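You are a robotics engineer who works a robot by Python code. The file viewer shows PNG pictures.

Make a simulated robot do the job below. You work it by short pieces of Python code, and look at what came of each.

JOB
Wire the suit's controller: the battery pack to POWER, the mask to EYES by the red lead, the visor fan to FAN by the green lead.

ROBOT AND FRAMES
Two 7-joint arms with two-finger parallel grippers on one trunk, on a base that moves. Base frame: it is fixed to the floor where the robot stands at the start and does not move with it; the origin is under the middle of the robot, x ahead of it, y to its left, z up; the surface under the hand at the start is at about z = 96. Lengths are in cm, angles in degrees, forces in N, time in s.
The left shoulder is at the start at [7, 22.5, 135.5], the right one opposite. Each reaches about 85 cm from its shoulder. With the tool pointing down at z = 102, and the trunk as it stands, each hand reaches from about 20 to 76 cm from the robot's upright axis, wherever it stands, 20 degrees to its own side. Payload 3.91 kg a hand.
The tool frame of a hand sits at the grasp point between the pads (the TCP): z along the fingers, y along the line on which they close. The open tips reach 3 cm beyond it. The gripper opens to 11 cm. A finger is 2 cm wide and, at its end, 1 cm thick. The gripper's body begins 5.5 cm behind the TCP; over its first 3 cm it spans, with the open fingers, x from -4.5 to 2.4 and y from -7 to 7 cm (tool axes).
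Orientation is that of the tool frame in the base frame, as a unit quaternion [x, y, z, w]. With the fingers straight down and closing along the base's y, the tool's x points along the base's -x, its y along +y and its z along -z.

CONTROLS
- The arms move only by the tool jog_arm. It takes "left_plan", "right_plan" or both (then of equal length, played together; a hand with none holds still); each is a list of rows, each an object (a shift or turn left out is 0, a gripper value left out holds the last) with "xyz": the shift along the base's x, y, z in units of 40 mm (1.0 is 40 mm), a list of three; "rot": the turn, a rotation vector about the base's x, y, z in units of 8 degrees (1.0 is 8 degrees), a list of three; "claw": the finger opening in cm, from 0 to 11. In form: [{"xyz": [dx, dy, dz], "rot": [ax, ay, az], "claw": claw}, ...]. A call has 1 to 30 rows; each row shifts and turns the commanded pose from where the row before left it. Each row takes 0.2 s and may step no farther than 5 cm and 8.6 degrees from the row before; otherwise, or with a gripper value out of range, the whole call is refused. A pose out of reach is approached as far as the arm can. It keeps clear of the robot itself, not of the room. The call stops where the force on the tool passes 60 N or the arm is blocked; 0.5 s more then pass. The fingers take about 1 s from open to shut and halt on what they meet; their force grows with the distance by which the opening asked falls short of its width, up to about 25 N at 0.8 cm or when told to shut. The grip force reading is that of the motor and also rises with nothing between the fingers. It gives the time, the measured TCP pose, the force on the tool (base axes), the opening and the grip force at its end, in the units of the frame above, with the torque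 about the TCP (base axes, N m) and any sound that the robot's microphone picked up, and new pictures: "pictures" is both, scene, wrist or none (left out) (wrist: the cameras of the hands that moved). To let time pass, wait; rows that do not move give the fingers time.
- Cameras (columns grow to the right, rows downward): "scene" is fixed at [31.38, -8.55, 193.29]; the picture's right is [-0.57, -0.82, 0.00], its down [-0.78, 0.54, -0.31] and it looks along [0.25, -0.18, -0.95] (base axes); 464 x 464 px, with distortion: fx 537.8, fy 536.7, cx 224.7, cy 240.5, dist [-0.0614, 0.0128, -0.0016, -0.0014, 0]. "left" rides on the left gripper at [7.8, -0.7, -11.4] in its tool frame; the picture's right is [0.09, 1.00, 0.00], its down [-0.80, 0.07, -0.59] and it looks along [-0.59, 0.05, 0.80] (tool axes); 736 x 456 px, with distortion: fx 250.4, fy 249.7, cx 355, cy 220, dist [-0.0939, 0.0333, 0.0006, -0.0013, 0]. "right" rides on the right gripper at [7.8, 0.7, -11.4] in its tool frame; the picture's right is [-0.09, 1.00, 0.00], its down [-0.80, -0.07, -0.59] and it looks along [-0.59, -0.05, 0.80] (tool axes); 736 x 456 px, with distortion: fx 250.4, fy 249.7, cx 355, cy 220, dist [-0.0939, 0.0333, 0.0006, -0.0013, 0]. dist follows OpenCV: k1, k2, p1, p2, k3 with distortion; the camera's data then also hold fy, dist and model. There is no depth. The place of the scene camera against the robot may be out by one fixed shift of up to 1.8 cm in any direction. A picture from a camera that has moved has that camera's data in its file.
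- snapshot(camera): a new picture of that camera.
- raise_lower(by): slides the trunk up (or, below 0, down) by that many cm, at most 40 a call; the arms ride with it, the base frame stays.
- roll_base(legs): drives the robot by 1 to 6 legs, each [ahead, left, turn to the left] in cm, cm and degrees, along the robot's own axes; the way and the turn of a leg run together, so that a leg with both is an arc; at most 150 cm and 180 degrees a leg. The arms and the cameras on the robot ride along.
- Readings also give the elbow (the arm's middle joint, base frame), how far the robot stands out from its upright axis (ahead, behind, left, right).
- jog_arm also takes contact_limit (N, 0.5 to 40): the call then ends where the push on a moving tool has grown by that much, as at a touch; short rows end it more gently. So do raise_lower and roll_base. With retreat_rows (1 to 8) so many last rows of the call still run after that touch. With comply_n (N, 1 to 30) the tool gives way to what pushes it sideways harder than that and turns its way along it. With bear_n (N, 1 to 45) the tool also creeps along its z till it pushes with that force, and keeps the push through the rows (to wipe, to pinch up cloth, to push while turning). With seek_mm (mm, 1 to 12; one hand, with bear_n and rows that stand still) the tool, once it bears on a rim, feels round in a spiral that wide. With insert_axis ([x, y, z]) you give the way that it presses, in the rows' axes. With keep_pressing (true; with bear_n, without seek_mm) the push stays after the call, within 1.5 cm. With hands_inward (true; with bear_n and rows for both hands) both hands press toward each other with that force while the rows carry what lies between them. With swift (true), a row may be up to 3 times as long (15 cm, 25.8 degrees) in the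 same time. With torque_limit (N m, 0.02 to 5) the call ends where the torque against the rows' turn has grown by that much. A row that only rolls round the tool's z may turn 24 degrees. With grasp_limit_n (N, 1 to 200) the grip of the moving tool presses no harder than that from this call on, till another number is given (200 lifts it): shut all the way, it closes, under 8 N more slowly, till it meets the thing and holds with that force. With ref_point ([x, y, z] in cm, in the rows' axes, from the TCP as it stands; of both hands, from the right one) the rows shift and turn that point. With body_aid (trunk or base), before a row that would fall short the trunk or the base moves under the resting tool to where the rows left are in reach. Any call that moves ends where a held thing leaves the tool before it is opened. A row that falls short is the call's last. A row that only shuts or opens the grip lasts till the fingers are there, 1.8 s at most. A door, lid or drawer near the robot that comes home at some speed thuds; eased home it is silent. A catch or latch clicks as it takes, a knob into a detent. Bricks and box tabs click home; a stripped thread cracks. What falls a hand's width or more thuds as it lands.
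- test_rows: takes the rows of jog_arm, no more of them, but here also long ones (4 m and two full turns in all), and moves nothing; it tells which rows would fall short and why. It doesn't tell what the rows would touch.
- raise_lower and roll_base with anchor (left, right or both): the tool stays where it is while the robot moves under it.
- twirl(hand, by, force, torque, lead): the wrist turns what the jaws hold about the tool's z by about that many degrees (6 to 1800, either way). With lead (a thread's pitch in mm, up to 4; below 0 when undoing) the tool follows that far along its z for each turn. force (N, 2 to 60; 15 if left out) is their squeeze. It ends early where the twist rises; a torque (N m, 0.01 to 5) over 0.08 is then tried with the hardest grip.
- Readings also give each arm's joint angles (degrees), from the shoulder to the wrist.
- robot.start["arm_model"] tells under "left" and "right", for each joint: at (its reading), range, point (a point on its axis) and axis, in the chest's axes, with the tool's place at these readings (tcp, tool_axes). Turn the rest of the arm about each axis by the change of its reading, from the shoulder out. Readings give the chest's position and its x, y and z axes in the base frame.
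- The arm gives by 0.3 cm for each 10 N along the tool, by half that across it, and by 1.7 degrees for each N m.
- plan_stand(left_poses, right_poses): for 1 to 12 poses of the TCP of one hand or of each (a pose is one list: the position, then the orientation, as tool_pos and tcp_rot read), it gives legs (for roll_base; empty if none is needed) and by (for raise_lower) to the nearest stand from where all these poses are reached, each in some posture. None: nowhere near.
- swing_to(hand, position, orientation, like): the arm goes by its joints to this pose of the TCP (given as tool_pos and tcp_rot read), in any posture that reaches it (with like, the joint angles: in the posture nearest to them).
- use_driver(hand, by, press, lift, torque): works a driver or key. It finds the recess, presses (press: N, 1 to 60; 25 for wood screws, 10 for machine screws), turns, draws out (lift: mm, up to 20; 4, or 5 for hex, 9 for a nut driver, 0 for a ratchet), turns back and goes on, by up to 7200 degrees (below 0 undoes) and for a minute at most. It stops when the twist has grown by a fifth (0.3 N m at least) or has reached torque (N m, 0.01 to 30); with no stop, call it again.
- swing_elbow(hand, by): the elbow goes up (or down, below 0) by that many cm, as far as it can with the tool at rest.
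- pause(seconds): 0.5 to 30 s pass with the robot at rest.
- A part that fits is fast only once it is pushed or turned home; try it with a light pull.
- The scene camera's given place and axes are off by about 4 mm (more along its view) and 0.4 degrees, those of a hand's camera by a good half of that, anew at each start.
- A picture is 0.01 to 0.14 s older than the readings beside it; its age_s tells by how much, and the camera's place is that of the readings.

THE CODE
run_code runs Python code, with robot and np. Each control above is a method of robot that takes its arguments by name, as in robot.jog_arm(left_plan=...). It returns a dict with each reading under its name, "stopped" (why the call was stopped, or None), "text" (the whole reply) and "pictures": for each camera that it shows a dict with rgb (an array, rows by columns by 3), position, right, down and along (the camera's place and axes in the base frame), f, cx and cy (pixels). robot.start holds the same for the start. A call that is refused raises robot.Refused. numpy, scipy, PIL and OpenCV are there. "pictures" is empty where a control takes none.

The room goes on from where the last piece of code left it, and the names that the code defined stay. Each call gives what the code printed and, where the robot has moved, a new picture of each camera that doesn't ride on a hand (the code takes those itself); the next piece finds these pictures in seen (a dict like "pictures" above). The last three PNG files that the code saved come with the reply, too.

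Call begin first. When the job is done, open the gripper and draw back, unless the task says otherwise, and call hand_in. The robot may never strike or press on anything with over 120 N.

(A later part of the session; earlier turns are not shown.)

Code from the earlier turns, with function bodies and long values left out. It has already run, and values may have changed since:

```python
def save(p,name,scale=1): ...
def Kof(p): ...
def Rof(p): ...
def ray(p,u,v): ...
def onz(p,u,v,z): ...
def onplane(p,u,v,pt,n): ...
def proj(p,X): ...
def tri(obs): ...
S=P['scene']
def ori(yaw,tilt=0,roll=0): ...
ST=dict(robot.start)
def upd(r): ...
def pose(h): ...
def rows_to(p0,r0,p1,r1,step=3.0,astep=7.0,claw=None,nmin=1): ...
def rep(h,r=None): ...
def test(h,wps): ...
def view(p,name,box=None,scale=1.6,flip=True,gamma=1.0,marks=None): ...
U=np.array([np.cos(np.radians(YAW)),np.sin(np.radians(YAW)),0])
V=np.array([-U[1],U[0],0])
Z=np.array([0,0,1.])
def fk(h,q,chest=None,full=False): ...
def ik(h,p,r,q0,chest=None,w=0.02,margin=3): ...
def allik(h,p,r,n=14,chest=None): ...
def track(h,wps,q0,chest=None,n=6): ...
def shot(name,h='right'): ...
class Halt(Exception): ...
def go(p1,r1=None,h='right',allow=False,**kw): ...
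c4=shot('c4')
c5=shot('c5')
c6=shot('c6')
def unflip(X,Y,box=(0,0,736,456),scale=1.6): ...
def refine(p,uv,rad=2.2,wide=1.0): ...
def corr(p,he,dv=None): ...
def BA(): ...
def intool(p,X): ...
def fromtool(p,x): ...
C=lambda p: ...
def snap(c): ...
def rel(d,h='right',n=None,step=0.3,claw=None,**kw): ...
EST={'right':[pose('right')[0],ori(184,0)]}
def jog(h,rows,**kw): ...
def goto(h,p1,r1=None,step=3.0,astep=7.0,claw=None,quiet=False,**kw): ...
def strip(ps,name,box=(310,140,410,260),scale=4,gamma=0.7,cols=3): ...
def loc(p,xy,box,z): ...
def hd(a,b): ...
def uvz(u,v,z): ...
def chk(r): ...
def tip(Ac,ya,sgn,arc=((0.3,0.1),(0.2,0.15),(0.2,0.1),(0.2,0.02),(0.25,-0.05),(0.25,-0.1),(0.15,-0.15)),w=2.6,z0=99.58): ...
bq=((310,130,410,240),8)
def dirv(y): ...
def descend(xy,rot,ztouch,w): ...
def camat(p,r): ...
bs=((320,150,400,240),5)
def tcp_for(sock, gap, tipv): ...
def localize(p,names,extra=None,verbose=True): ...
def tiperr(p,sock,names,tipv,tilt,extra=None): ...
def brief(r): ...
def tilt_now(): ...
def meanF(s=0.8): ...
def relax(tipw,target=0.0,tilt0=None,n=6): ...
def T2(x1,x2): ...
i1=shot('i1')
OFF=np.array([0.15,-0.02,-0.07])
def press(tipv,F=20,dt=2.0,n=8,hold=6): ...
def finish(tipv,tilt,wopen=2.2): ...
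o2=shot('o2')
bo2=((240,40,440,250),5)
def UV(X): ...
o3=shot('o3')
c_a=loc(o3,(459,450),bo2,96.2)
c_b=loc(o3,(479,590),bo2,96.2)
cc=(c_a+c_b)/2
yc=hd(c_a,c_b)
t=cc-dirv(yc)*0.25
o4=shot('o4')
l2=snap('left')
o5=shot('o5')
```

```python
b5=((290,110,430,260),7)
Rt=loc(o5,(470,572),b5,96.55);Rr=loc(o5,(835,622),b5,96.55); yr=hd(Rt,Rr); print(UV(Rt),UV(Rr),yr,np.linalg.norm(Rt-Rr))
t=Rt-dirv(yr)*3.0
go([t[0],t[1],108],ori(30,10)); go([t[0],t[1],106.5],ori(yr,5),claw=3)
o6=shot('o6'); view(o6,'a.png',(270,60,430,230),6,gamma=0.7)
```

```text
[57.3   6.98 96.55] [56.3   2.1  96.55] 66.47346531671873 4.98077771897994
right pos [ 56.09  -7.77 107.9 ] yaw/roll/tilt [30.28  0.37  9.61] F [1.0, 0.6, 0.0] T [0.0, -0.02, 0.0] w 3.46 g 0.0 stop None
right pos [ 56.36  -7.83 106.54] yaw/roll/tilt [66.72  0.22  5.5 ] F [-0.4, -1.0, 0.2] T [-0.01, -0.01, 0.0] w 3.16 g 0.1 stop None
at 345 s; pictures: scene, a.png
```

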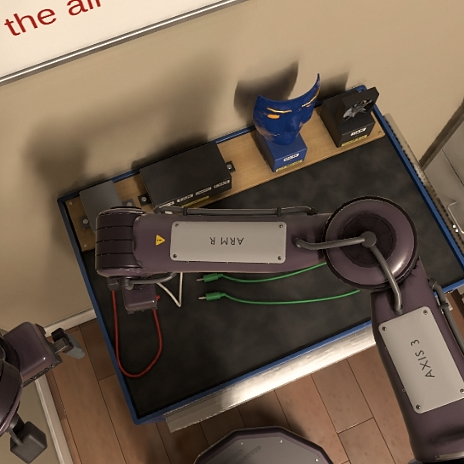

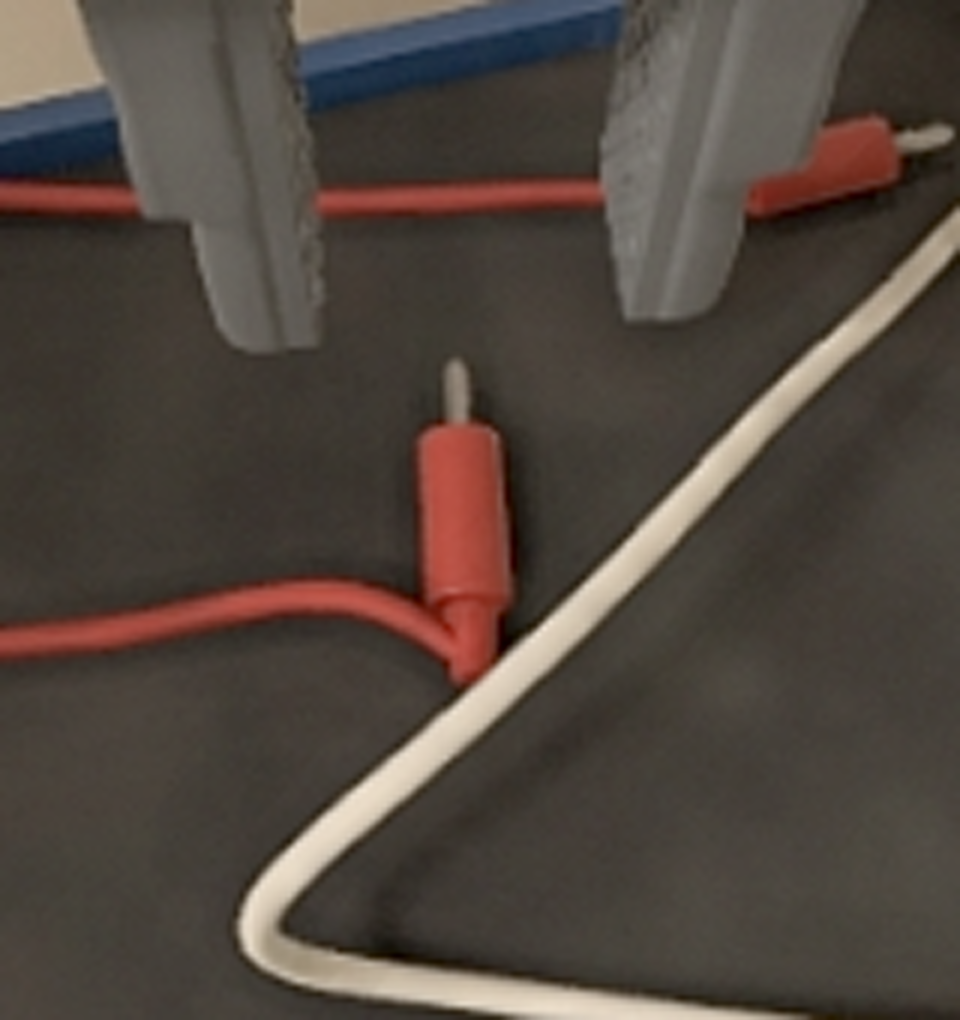

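```python
b6x=((270,60,430,230),6)
def curve3d(pa,ba_,ptsa,pb,bb_,ptsb):
    B=np.array([unflip(*x,*bb_) for x in ptsb]); tt=np.linspace(0,len(B)-1,200); Bi=np.c_[np.interp(tt,range(len(B)),B[:,0]),np.interp(tt,range(len(B)),B[:,1])]
    for x in ptsa:
        best=None
        for z in np.arange(96,104,0.05):
            X=onz(C(pa),*unflip(*x,*ba_),z); d=np.linalg.norm(Bi-proj(C(pb),X)[0],axis=1).min()
            if best is None or d<best[0]: best=(d,X)
        print(x,UV(best[1]),round(best[0],1))
curve3d(o6,b6x,[(900,280),(750,435),(600,590),(480,705),(370,805),(280,880)],o3,bo2,[(465,100),(470,150),(510,195),(630,288),(750,372),(850,480),(920,590),(958,700),(955,790)])
Rf=loc(o6,(458,424),b6x,97.1);Rb=loc(o6,(467,590),b6x,97.1);Rt=loc(o6,(456,359),b6x,96.55); yr=hd(Rf,Rb); print(UV(Rf),UV(Rb),UV(Rt),yr,np.linalg.norm(Rf-Rb),np.linalg.norm((Rt-Rf)[:2]))
print('dia',np.linalg.norm(loc(o6,(421,520),b6x,96.55)-loc(o6,(508,515),b6x,96.55)))
print(tri([(C(o6),*unflip(456,359,*b6x)),(C(o5),*unflip(470,572,*b5))]))
```

```text
(900, 280) [63.77  5.09 98.6 ] 0.1
(750, 435) [60.23  2.91 99.75] 0.5
(600, 590) [ 57.52   1.23 100.6 ] 0.2
(480, 705) [ 55.83   0.35 100.7 ] 0.1
(370, 805) [ 54.43  -0.24 100.4 ] 0.3
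(280, 880) [53.33 -0.57 99.8 ] 0.3
[57.09  5.48 97.1 ] [56.48  3.   97.1 ] [57.46  6.86 96.55] 64.27044021815256 2.5509928801256465 1.4238281211903239
dia 1.2709810035656808
(array([57.69, -5.12, 96.36]), [array([-0. ,  0.2]), array([-0.2, -0.1])])
at 345 s; pictures: none, as the robot has not moved
```

```python
Rf=loc(o6,(458,424),b6x,97.05);Rb=loc(o6,(467,590),b6x,97.05); yr=hd(Rf,Rb); d=dirv(yr)
t=Rf-2.5*d; t1=t+1.6*d
go([t1[0],t1[1],106],ori(yr,25),claw=2.0)
go([t1[0],t1[1],99.8],step=0.6,contact_limit=3)
go([t[0],t[1],99.6],step=0.3,contact_limit=3)
r1=shot('r1'); view(r1,'a.png',*bq,gamma=0.7,marks=proj(C(r1),[Rf,Rb]))
```

```text
right pos [ 56.73  -7.28 105.85] yaw/roll/tilt [64.29  0.3  25.14] F [-0.1, 0.0, -0.2] T [-0.02, -0.01, 0.0] w 2.08 g 0.1 stop None
right pos [56.57 -7.39 99.86] yaw/roll/tilt [64.29  0.3  25.14] F [0.3, 0.2, 0.1] T [0.01, -0.04, 0.01] w 2.08 g 0.2 stop None
right pos [56.04 -8.69 99.66] yaw/roll/tilt [64.29  0.3  25.14] F [-0.1, 0.5, 0.9] T [0.01, 0.01, 0.0] w 2.08 g 0.2 stop None
at 352 s; pictures: scene, a.png
```

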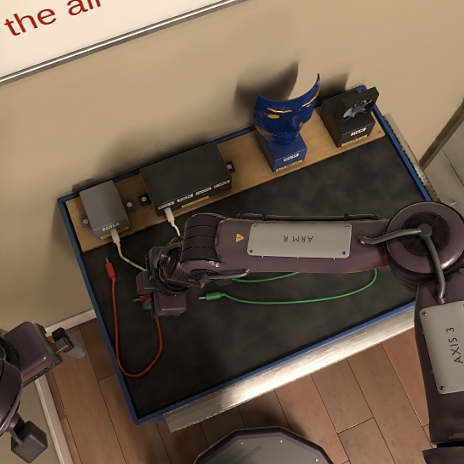

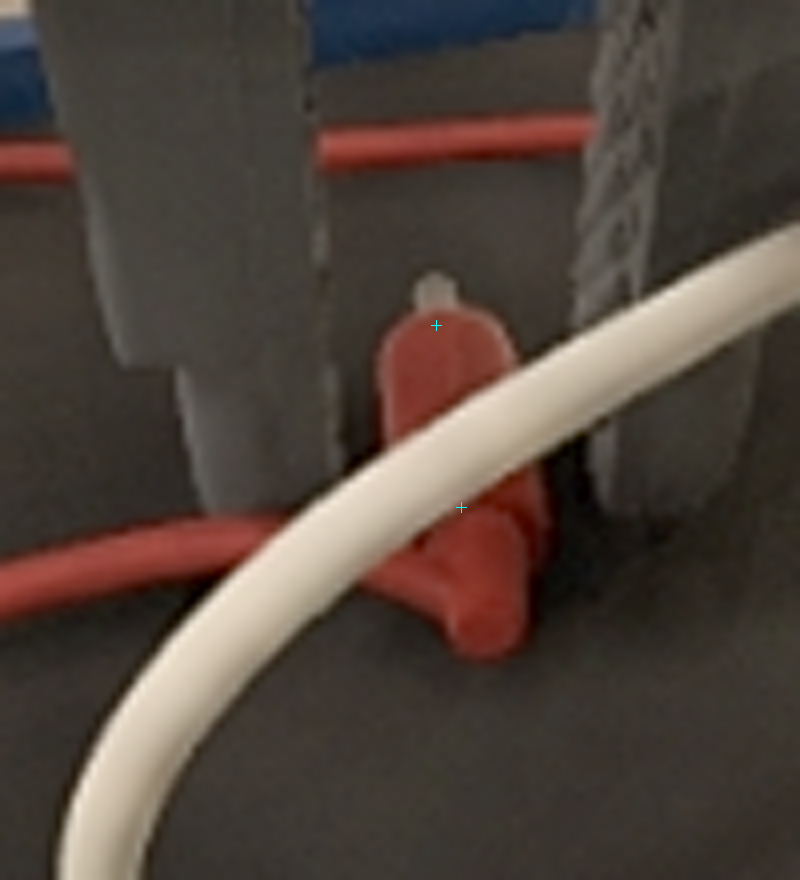

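```python
r=jog('right',rel(-Z*0.8,n=16),contact_limit=2); rep('right')
ps=[shot('x')]
jog('right',[{'claw':0},{'claw':0},{'claw':0}],grasp_limit_n=200); rep('right')
g1=shot('g1'); ps.append(g1)
jog('right',rel(d*2.0+Z*0.8-U*0.5,n=6)+rel(Z*3-U*2.5,n=6),contact_limit=4); rep('right'); g2=shot('g2'); ps.append(g2)
strip(ps,'a.png',box=(320,150,400,240),scale=5)
```

```text
right pos [56.13 -8.85 99.14] yaw/roll/tilt [64.29  0.3  25.14] F [0.0, 0.6, -0.3] T [-0.03, 0.03, -0.02] w 2.08 g 0.0 stop stopped in row 13 (right hand): the force on the tool changed by as much as was asked; the commanded pose now lies on the row's line, as far along as the tool got
right pos [56.13 -8.83 99.3 ] yaw/roll/tilt [64.19  0.32 25.16] F [0.1, 0.2, -0.7] T [0.0, 0.0, 0.01] w 1.08 g 25.2 stop None
right pos [ 54.    -6.3  102.89] yaw/roll/tilt [64.17  0.2  25.35] F [-0.2, 0.2, 1.2] T [-0.01, -0.01, -0.01] w 1.08 g 24.7 stop None
at 359 s; pictures: scene, a.png
```

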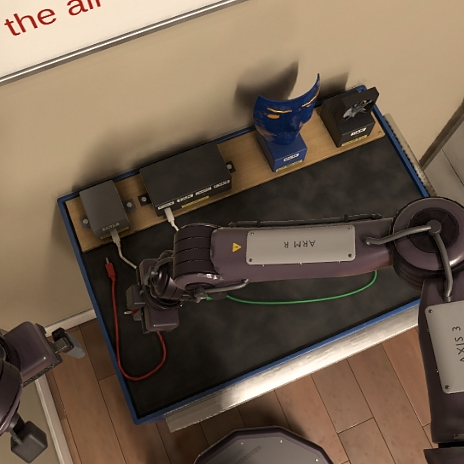

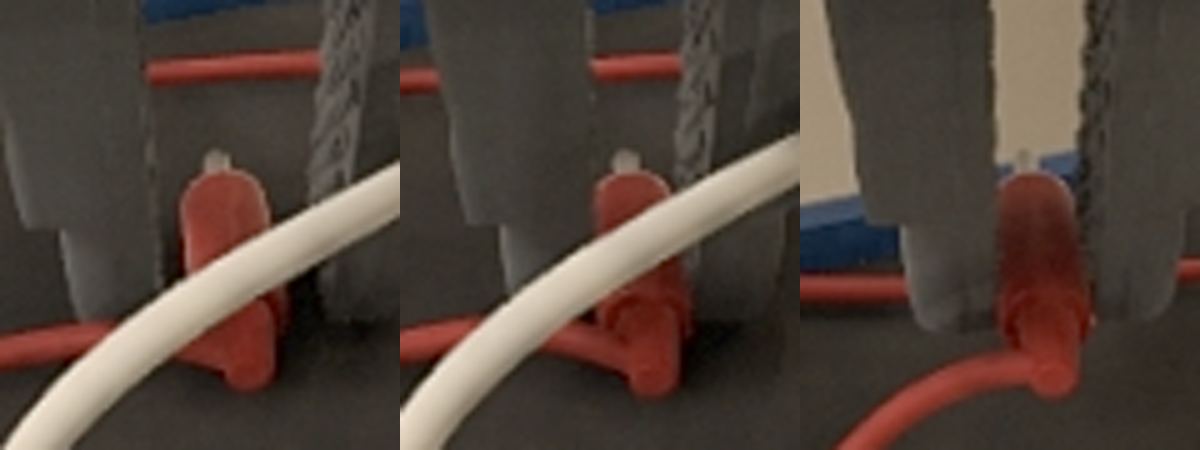

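```python
def inhand(tilt,tip_xy,front_xy,rear_xy,box=bs,r=0.6):
    hz=3*np.cos(np.radians(tilt))+np.sin(np.radians(tilt)); cg=camat(np.array([0,0,hz]),ori(0,tilt))
    T=onz(cg,*unflip(*tip_xy,*box),r); F=onz(cg,*unflip(*front_xy,*box),2*r); Rr=onz(cg,*unflip(*rear_xy,*box),r)
    print('tip ball centre',T,'front top',F,'rear',Rr,'len',T[0]+0.17-Rr[0],'pin',T[0]+0.17-F[0],'finger front',3*np.sin(np.radians(tilt))+np.cos(np.radians(tilt)))
    return np.array([T[0]+0.17,T[1],r-hz])
TIP=inhand(25,(226,159),(230,171),(253,375)); print(TIP)
go(uvz(50,4,108),ori(50,25),step=1.0,astep=4)
go(uvz(46,-10,108),ori(15,25),step=1.0,astep=4); print(ST['right_joint angles'])
l2=snap('left'); view(l2,'a.png',(80,0,350,230),4,flip=False,gamma=0.8)
go(uvz(48,-24,107),ori(-5,25),step=1.0,astep=4); print(ST['right_joint angles'])
l2=snap('left'); view(l2,'b.png',(80,0,350,230),4,flip=False,gamma=0.8)
```

```text
tip ball centre [ 3.43 -0.05  0.6 ] front top [ 2.14 -0.02  1.2 ] rear [-1.33  0.03  0.6 ] len 4.930893455391871 pin 1.4641531831137868 finger front 2.1741625722587483
[ 3.6  -0.05 -2.54]
right pos [ 49.56  -6.26 108.04] yaw/roll/tilt [50.26 -0.16 24.81] F [0.3, 0.8, 0.2] T [0.05, 0.02, 0.01] w 1.08 g 25.5 stop None
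right pos [ 42.65 -19.25 107.86] yaw/roll/tilt [14.89 -0.18 24.54] F [0.4, -0.6, -0.6] T [0.01, -0.01, 0.02] w 1.07 g 25.1 stop None
[82.9, 64.4, -99.0, 128.7, -61.2, -29.9, 131.7]
right pos [ 41.95 -33.39 106.97] yaw/roll/tilt [-5.25 -0.36 25.11] F [-0.1, -0.3, -0.5] T [-0.04, 0.03, 0.01] w 1.07 g 24.6 stop None
[79.6, 86.5, -96.6, 127.7, -57.1, -28.1, 128.3]
at 369 s; pictures: scene, a.png, b.png
```

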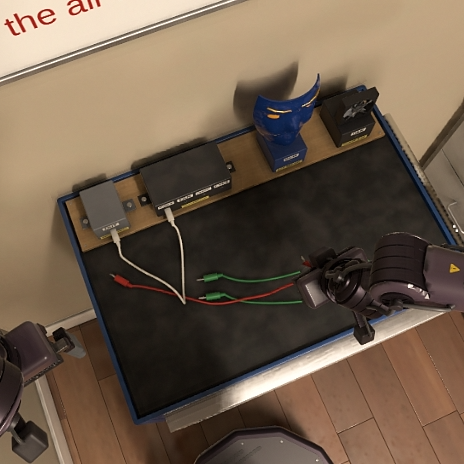

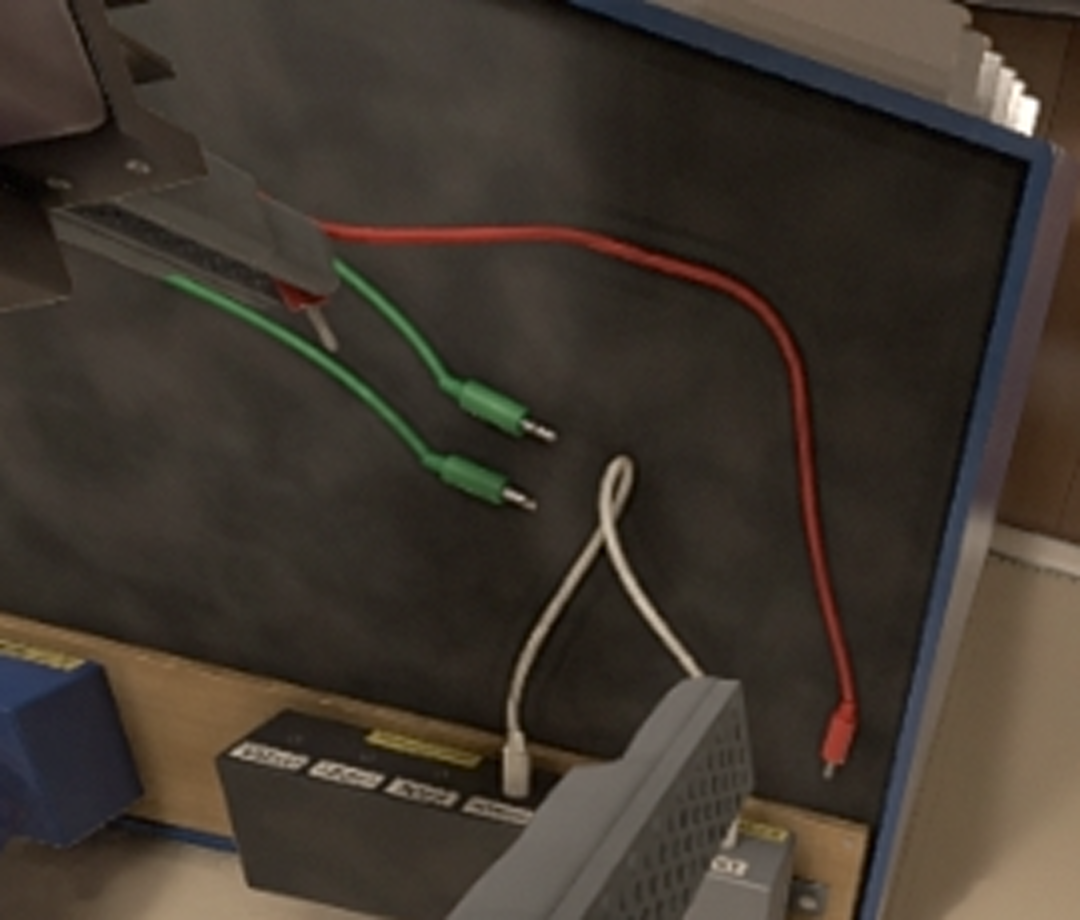

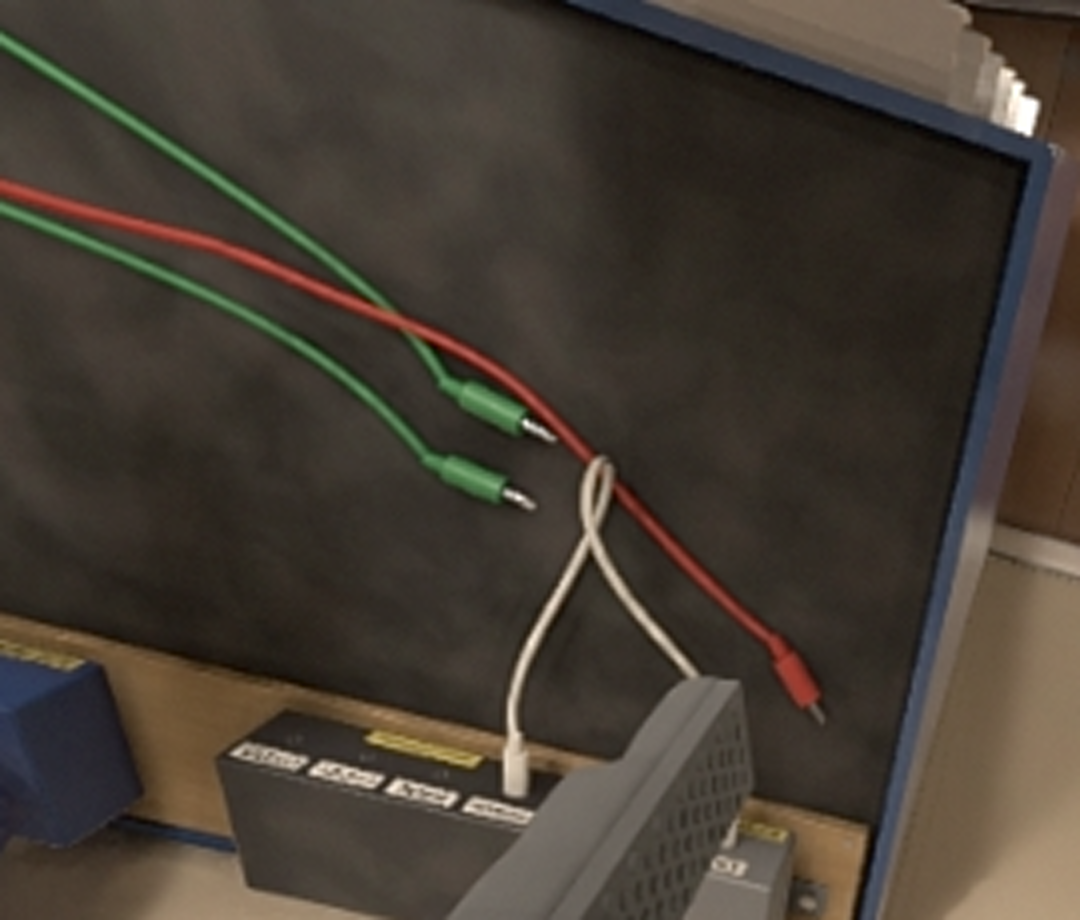

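```python
go(uvz(48,-14,114),ori(-5,25),step=1.0,astep=4)
go(uvz(57,-15,112),ori(-12,25),step=1.0,astep=4)
go(uvz(62,-16.5,104),ori(-12,25),step=1.0,astep=4); print(ST['right_joint angles'])
l2=snap('left'); view(l2,'a.png',(110,20,350,230),4,flip=False,gamma=0.8)
i1=shot('i1'); view(i1,'b.png',gamma=0.8)
```

```text
right pos [ 44.   -23.55 113.91] yaw/roll/tilt [-5.15  0.07 24.73] F [-0.2, -0.2, 0.4] T [0.03, 0.03, -0.01] w 1.07 g 25.2 stop None
right pos [ 52.57 -26.61 111.89] yaw/roll/tilt [-11.83  -0.31  25.11] F [0.5, -0.7, -0.5] T [0.0, -0.02, -0.03] w 1.07 g 25.0 stop None
right pos [ 57.24 -28.96 104.12] yaw/roll/tilt [-12.33   0.04  25.08] F [0.7, 0.7, -0.3] T [-0.01, 0.0, -0.02] w 1.07 g 25.0 stop None
[81.3, 54.9, -98.4, 94.9, -57.8, -25.6, 137.1]
at 378 s; pictures: scene, a.png, b.png
```

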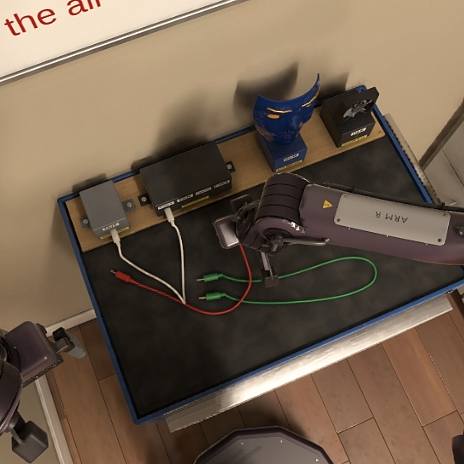

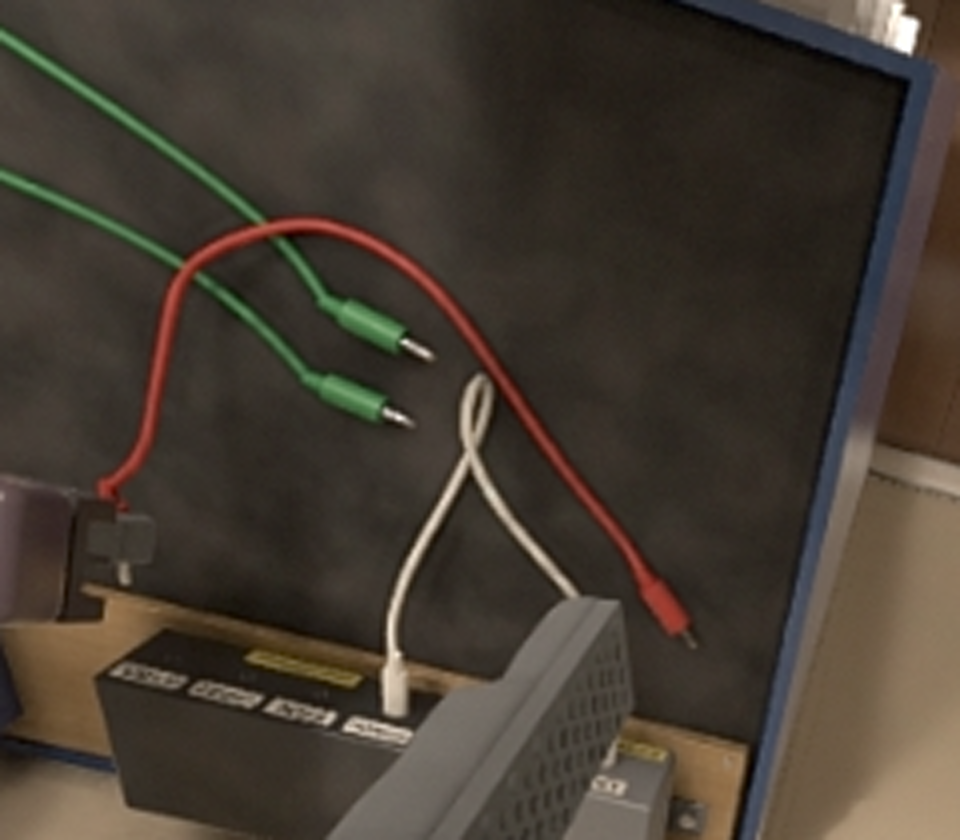

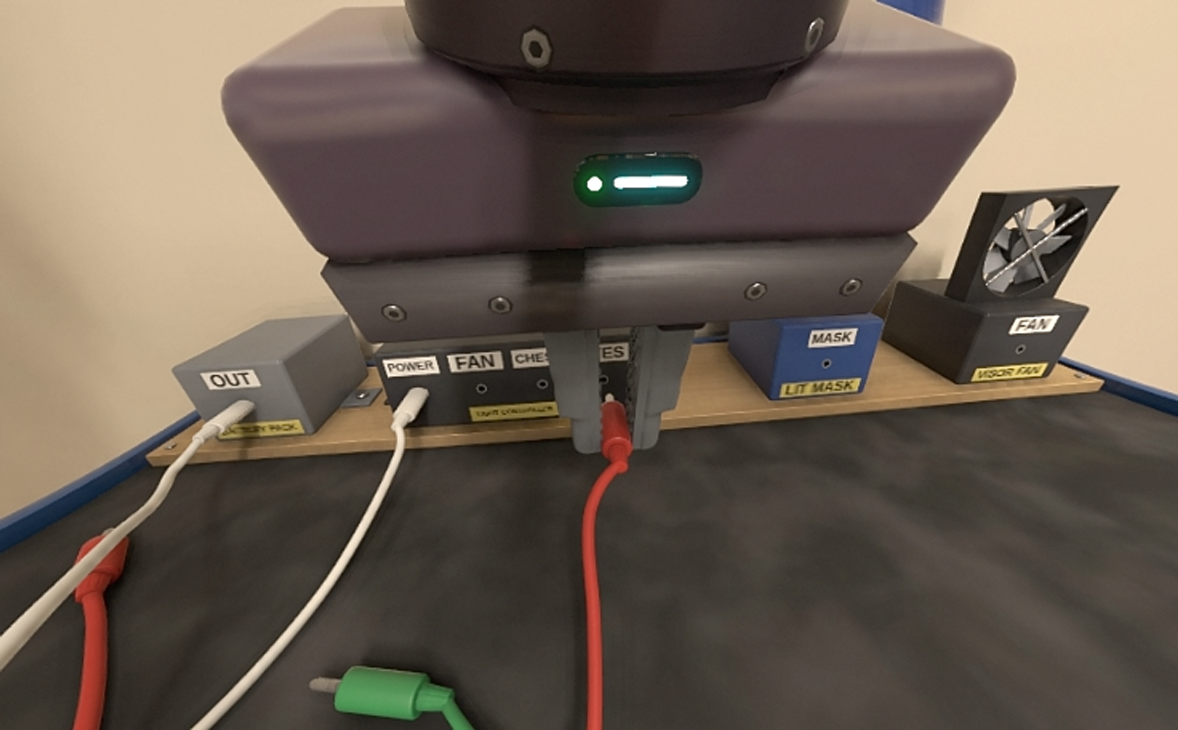

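```python
def approach(sock,names,tipv,tilt):
    go(tcp_for(sock,1.3,tipv),ori(-12,tilt),step=0.8)
    p=shot('i'); e=tiperr(p,sock,names,tipv,tilt); d=e-OFF
    jog('right',rel(U*(d[0]-0.45)+V*d[1]+Z*d[2],n=4),contact_limit=3)
    p2=shot('i'); e=tiperr(p2,sock,names,tipv,tilt)
    return p,p2,e
OFF=np.array([0.1,-0.03,-0.07])
NM=['FANc','CHEST','MASK','FAN']
i2,i3,e=approach('EYES',NM,TIP,25)
strip([i2,i3],'a.png',box=(330,180,380,240),scale=11,gamma=0.6)
```

```text
right pos [ 61.13 -29.9  101.94] yaw/roll/tilt [-12.33   0.04  25.08] F [-0.4, 0.2, -0.9] T [-0.01, -0.04, 0.01] w 1.07 g 24.9 stop None
  loc shift [-0.07  0.04  0.02  0.18 -0.03 -0.12] res [-0.03 -0.04  0.1   0.09 -0.09  0.05  0.01 -0.12]
  socket - tip (u,v,z): [ 1.36  0.01 -0.02]
  loc shift [-0.07  0.11  0.02  0.15 -0.02 -0.04] res [ 0.07  0.03  0.04 -0.   -0.08  0.01  0.02 -0.06]
  socket - tip (u,v,z): [ 0.58 -0.09 -0.1 ]
at 381 s; pictures: scene, a.png
```

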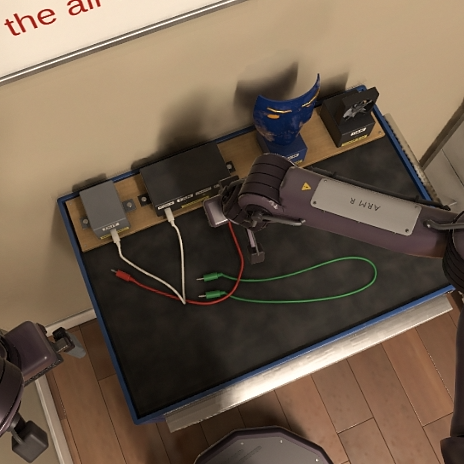

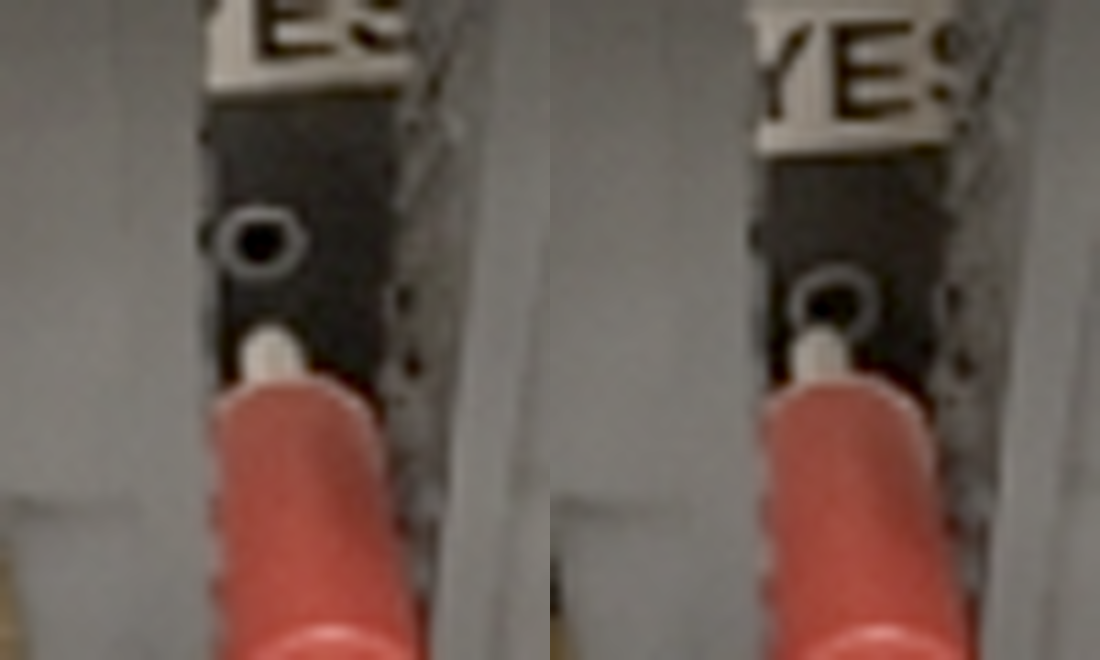

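```python
r=jog('right',rel(U*0.2+V*e[1]+Z*(e[2]-OFF[2]),n=3)+rel(U*1.5,n=24),contact_limit=6); rep('right'); print(meanF())
i4=shot('i4'); e=tiperr(i4,'EYES',NM,TIP,25)
strip([i3,i4],'a.png',box=(330,180,380,240),scale=11,gamma=0.6)
l2=snap('left'); view(l2,'b.png',(110,130,210,210),9,flip=False,gamma=0.7)
```

```text
right pos [ 62.36 -30.2  101.99] yaw/roll/tilt [-12.32   0.11  24.73] F [-2.2, 0.3, 0.8] T [-0.04, 0.01, 0.02] w 1.07 g 24.8 stop stopped in row 13 (right hand): the force on the tool changed by as much as was asked; the commanded pose now lies on the row's line, as far along as the tool got
[-1.92 -0.76  1.5 ]
  loc shift [-0.06  0.17 -0.01  0.11 -0.01 -0.04] res [ 0.01  0.02  0.1  -0.01 -0.04 -0.03  0.   -0.03]
  socket - tip (u,v,z): [ 0.06  0.01 -0.05]
at 385 s; pictures: scene, a.png, b.png
```

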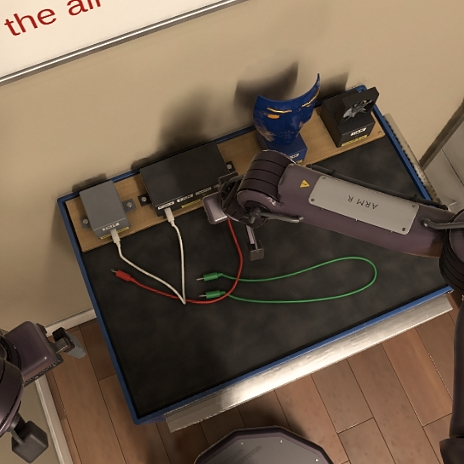

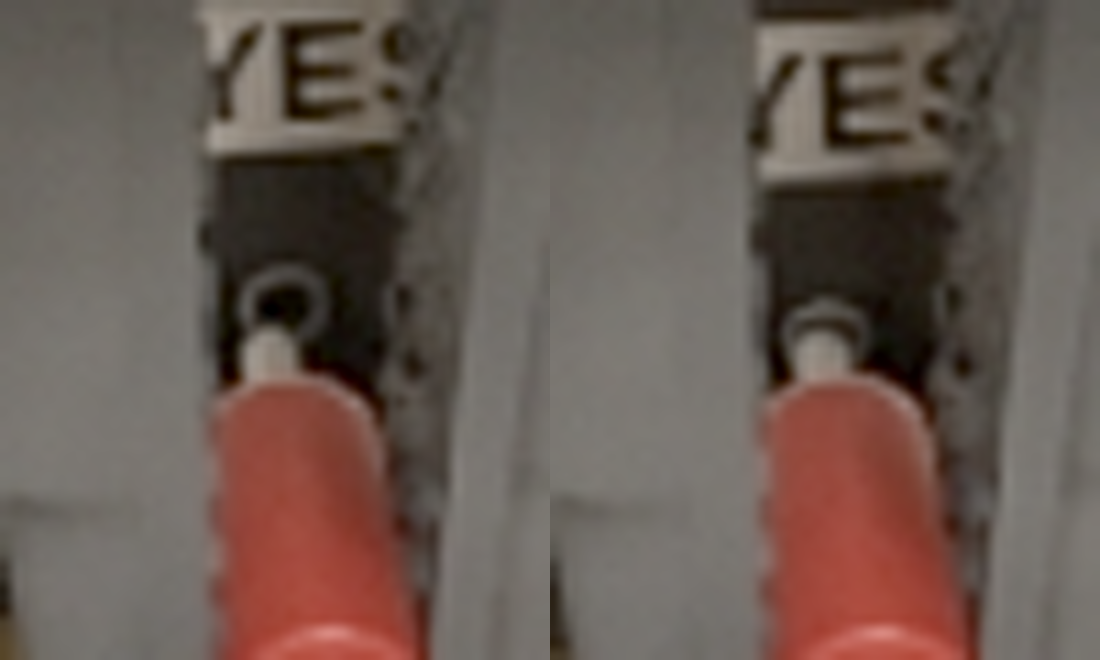

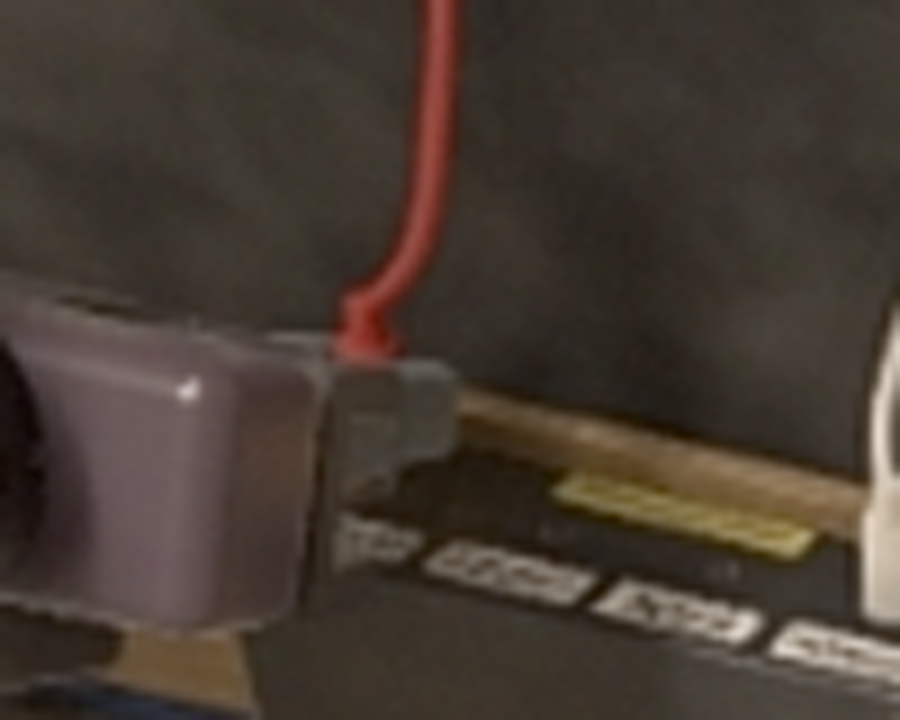

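```python
jog('right',rel(-U*0.35+Z*0.14,n=3)); ia=shot('i'); e=tiperr(ia,'EYES',NM,TIP,25)
r=jog('right',rel(U*1.5,n=24),contact_limit=6); rep('right'); print(meanF())
i4=shot('i4'); e=tiperr(i4,'EYES',NM,TIP,25)
strip([ia,i4],'a.png',box=(330,180,380,240),scale=11,gamma=0.6)
```

```text
loc shift [-0.04  0.15 -0.07  0.12 -0.    0.  ] res [ 0.05 -0.01  0.03  0.01 -0.01 -0.05  0.01 -0.01]
  socket - tip (u,v,z): [ 0.35 -0.02 -0.13]
right pos [ 63.08 -30.28 102.27] yaw/roll/tilt [-12.05  -0.31  24.64] F [-1.4, -3.2, 1.0] T [-0.06, 0.01, -0.07] w 1.07 g 25.6 stop stopped in row 23 (right hand): the force on the tool changed by as much as was asked; the commanded pose now lies on the row's line, as far along as the tool got
[-0.69 -2.08  0.3 ]
Traceback (most recent call last):
  File "code77", line 4, in <module>
    i4=shot('i4'); e=tiperr(i4,'EYES',NM,TIP,25)
                     ~~~~~~^^^^^^^^^^^^^^^^^^^^^
  File "code49", line 15, in tiperr
    pp,rr=localize(p,names,extra)
          ~~~~~~~~^^^^^^^^^^^^^^^
  File "code49", line 6, in localize
    uv=refine(p,uv0,3.2,2.6 if flat else 1); uv=refine(p,uv,2.6,3.2 if flat else 1); obs.append((PT[k],uv))
  File "code14", line 9, in refine
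    G=cv2.resize(g[y0:y0+17,x0:x0+21],None,fx=s,fy=s,interpolation=cv2.INTER_CUBIC)
cv2.error: OpenCV(4.12.0) /io/opencv/modules/imgproc/src/resize.cpp:4208: error: (-215:Assertion failed) !ssize.empty() in function 'resize'
at 392 s; pictures: scene
```

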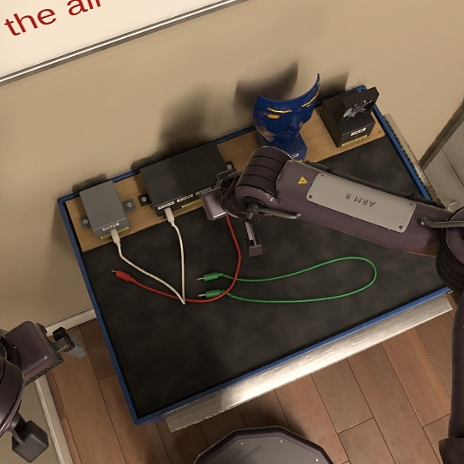

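```python
NM=['FANc','CHEST','MASK']
e=tiperr(i4,'EYES',NM,TIP,25)
r=press(TIP,18,1.5)
i5=shot('i5'); e=tiperr(i5,'EYES',NM,TIP,25)
strip([i4,i5],'a.png',box=(330,160,380,250),scale=10,gamma=0.6)
```

```text
loc shift [-0.08  0.08 -0.18 -0.01  0.04  0.  ] res [-0.09 -0.05  0.11 -0.04 -0.01 -0.02]
  socket - tip (u,v,z): [-0.65  0.03 -0.16]
  NOTE ['heard: snap']
right pos [ 63.68 -30.44 102.12] yaw/roll/tilt [-11.91  -0.17  25.1 ] F [-17.5, -0.1, 5.1] T [-0.03, 0.34, -0.12] w 1.09 g 25.0 stop None
  moved [ 0.63 -0.02 -0.14] [79.2, 45.3, -96.9, 74.8, -54.2, -19.8, 127.4] [0.04, -0.13, 138.88]
  loc shift [-0.14  0.13 -0.07 -0.    0.03 -0.03] res [-0.01  0.04  0.1  -0.11 -0.05 -0.  ]
  socket - tip (u,v,z): [-1.21  0.02 -0.13]
at 395 s; pictures: scene, a.png
```

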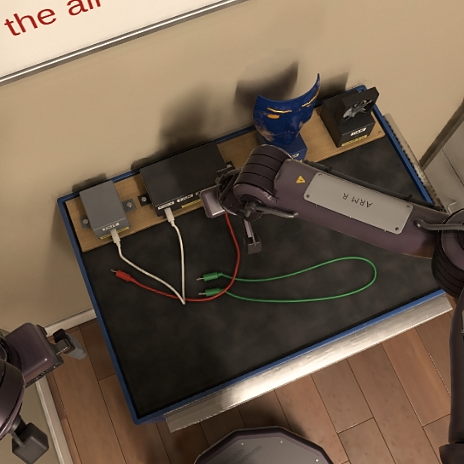

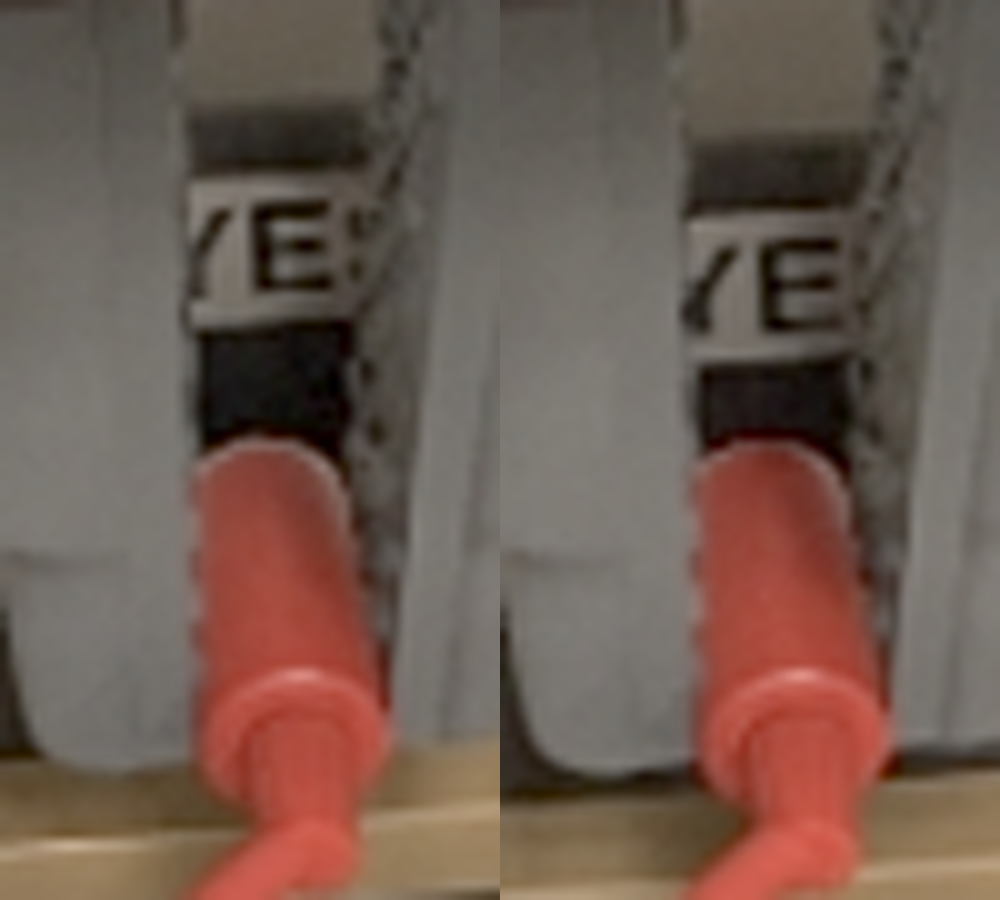

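```python
tipw=U*TIP[0]+Z*TIP[2]
relax(tipw,0,25,n=6)
jog('right',[{'claw':1.8}]); EST['right']=[pose('right')[0],ori(*tilt_now()[[0,2]])]
jog('right',rel(-U*0.6-Z*0.1,n=3)); ia=shot('i')
jog('right',[{'claw':0},{'claw':0}]); rep('right'); ib=shot('i'); e0=tiperr(ib,'EYES',NM,TIP,25)
r=press(TIP,18,1.5); ic=shot('i'); e1=tiperr(ic,'EYES',NM,TIP,25)
strip([ia,ib,ic],'a.png',box=(330,160,380,250),scale=8,gamma=0.6)
```

```text
F(u,v,z) [-16.47  -2.97   4.5 ] ori [-11.89  -0.05  25.2 ] pos [ 63.68 -30.44 102.12]
  F(u,v,z) [-11.55  -2.53   1.67] ori [-11.69  -0.21  25.22] pos [ 63.67 -30.44 102.11]
  F(u,v,z) [-8.17 -2.6   2.74] ori [-11.81  -0.15  25.57] pos [ 63.65 -30.44 102.1 ]
  F(u,v,z) [-2.66 -1.52 -1.58] ori [-11.99   0.09  25.21] pos [ 63.66 -30.45 102.12]
  F(u,v,z) [-2.52 -0.16 -1.04] ori [-11.82   0.31  25.41] pos [ 63.65 -30.46 102.11]
  F(u,v,z) [-2.98  0.69 -1.47] ori [-11.8    0.36  24.82] pos [ 63.67 -30.48 102.14]
right pos [ 63.05 -30.31 102.03] yaw/roll/tilt [-11.71   0.29  25.42] F [1.1, 0.1, 0.5] T [0.03, 0.03, 0.03] w 1.08 g 24.9 stop None
  loc shift [-0.12  0.15 -0.03  0.09  0.01 -0.1 ] res [-0.01  0.08  0.13 -0.08 -0.07 -0.06]
  socket - tip (u,v,z): [-0.62  0.03 -0.13]
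right pos [ 63.06 -30.28 102.02] yaw/roll/tilt [-11.99  -0.47  25.49] F [-17.6, 3.0, 3.4] T [0.11, 0.4, 0.02] w 1.08 g 24.6 stop None
  moved [ 0.    0.03 -0.01] [78.4, 46.4, -96.0, 76.7, -54.2, -21.2, 127.5] [-0.04, -0.08, 138.91]
  loc shift [-0.09  0.11 -0.01  0.07  0.   -0.05] res [ 0.03 -0.02  0.04  0.04 -0.04 -0.06]
  socket - tip (u,v,z): [-0.64  0.02 -0.11]
at 409 s; pictures: scene, a.png
```

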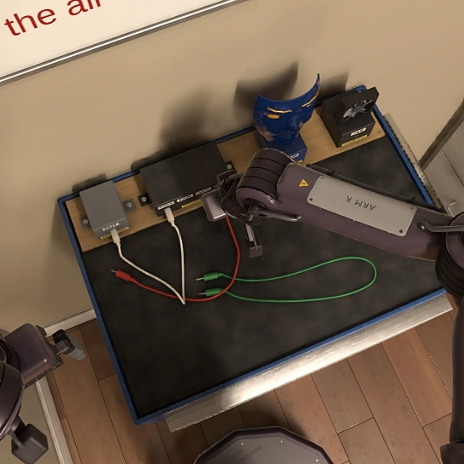

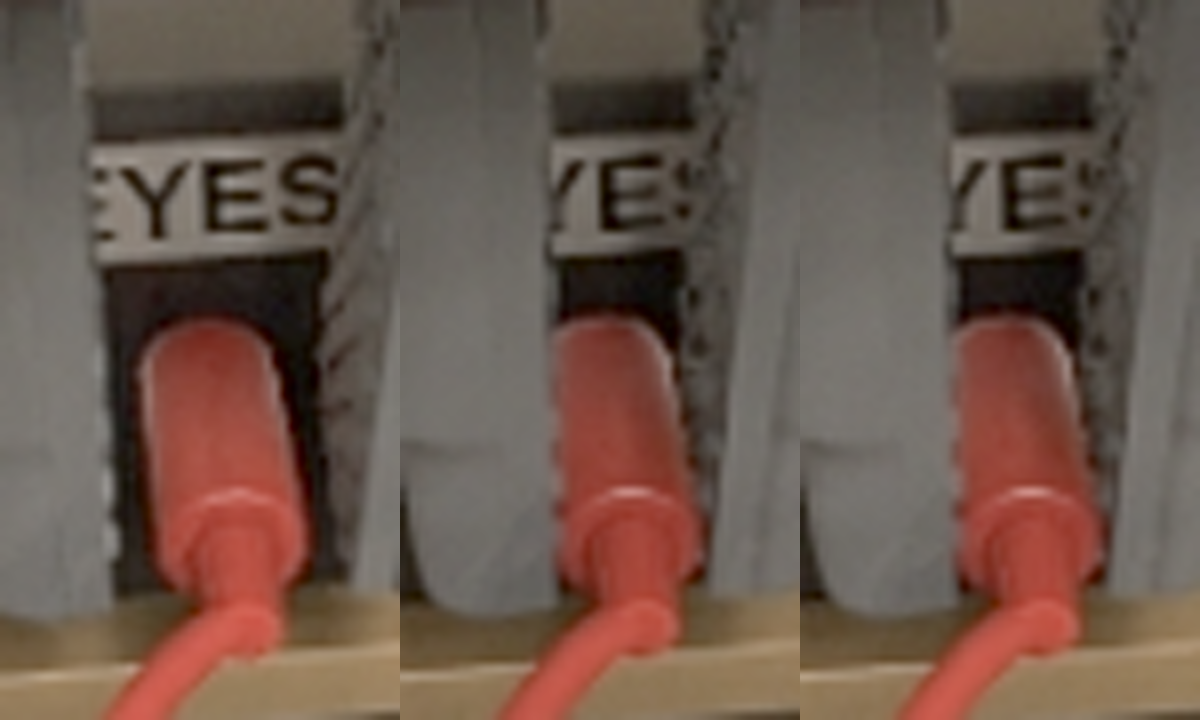

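```python
finish(TIP-np.array([0.6,0,0]),25)
for nm,ob in [('mouthL',[(c5,(1073,254)),(c6,(947,208))]),('mouthR',[(c4,(957,267)),(c6,(1010,206))]),('eyeL',[(c5,(1148,112)),(c6,(1008,102))]),('eyeR',[(c4,(1020,125)),(c6,(1103,92))])]:
    X,res=tri([(C(p),*unflip(*xy)) for p,xy in ob]); print(nm,UV(X),res)
print('eyeL scene',UV(tri([(S,683/2.5,291/2.5),(C(c5),*unflip(1148,112))])[0]))
go(uvz(60,-12,109),ori(-5,25),claw=3)
go(uvz(59,6,107.5),ori(20,20),claw=3); print(ST['right_joint angles'])
o7=shot('o7'); view(o7,'a.png',(270,60,430,230),6,gamma=0.7)
```

```text
F(u,v,z) [-17.93  -0.47   3.94] ori [-11.99  -0.47  25.49] pos [ 63.06 -30.28 102.02]
  F(u,v,z) [-12.29  -0.31   1.48] ori [-11.86  -0.37  25.6 ] pos [ 63.05 -30.28 102.02]
  F(u,v,z) [-5.04  0.4   0.11] ori [-11.67  -0.06  25.56] pos [ 63.05 -30.3  102.02]
  F(u,v,z) [-3.85  0.75 -0.05] ori [-12.01  -0.02  25.22] pos [ 63.   -30.33 102.14]
  F(u,v,z) [-2.55 -0.28  0.18] ori [-12.15  -0.11  25.23] pos [ 63.   -30.33 102.14]
  F(u,v,z) [-2.28  0.54 -0.48] ori [-12.14  -0.13  24.98] pos [ 63.01 -30.34 102.16]
  F(u,v,z) [-2.    1.12 -0.02] ori [-12.14  -0.13  24.98] pos [ 63.01 -30.34 102.16]
  pull [ 3.45  0.57 -2.65] 0.0020791169081779185
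   [ 0.95  0.3  -2.24] 0.0020791169081779185
right pos [ 62.93 -30.24 102.25] yaw/roll/tilt [-12.2    0.11  24.96] F [0.0, 0.3, -0.4] T [-0.01, -0.05, 0.01] w 2.16 g 0.2 stop None
mouthL [ 74.43 -29.09 106.7 ] [array([-0. , -0.1]), array([0., 0.])]
mouthR [ 73.4  -33.47 107.12] [array([ 0.6, -0.3]), array([-0.5,  0.2])]
eyeL [ 75.34 -29.73 113.74] [array([-2.1, -1.7]), array([0.8, 1.8])]
eyeR [ 72.74 -33.1  114.06] [array([ 0.5, -0.2]), array([-0.5,  0.2])]
eyeL scene [ 73.59 -27.67 113.72]
right pos [ 56.34 -24.07 109.22] yaw/roll/tilt [-5.05 -0.51 25.23] F [-0.5, 0.3, 0.4] T [-0.01, -0.01, 0.0] w 2.95 g 0.0 stop None
right pos [ 59.08  -6.37 107.49] yaw/roll/tilt [20.03  0.19 20.14] F [0.8, -0.6, 0.7] T [0.01, 0.0, 0.01] w 2.95 g 0.0 stop None
[83.2, 25.6, -92.5, 82.5, -66.7, -17.1, 123.3]
at 430 s; pictures: scene, a.png
```

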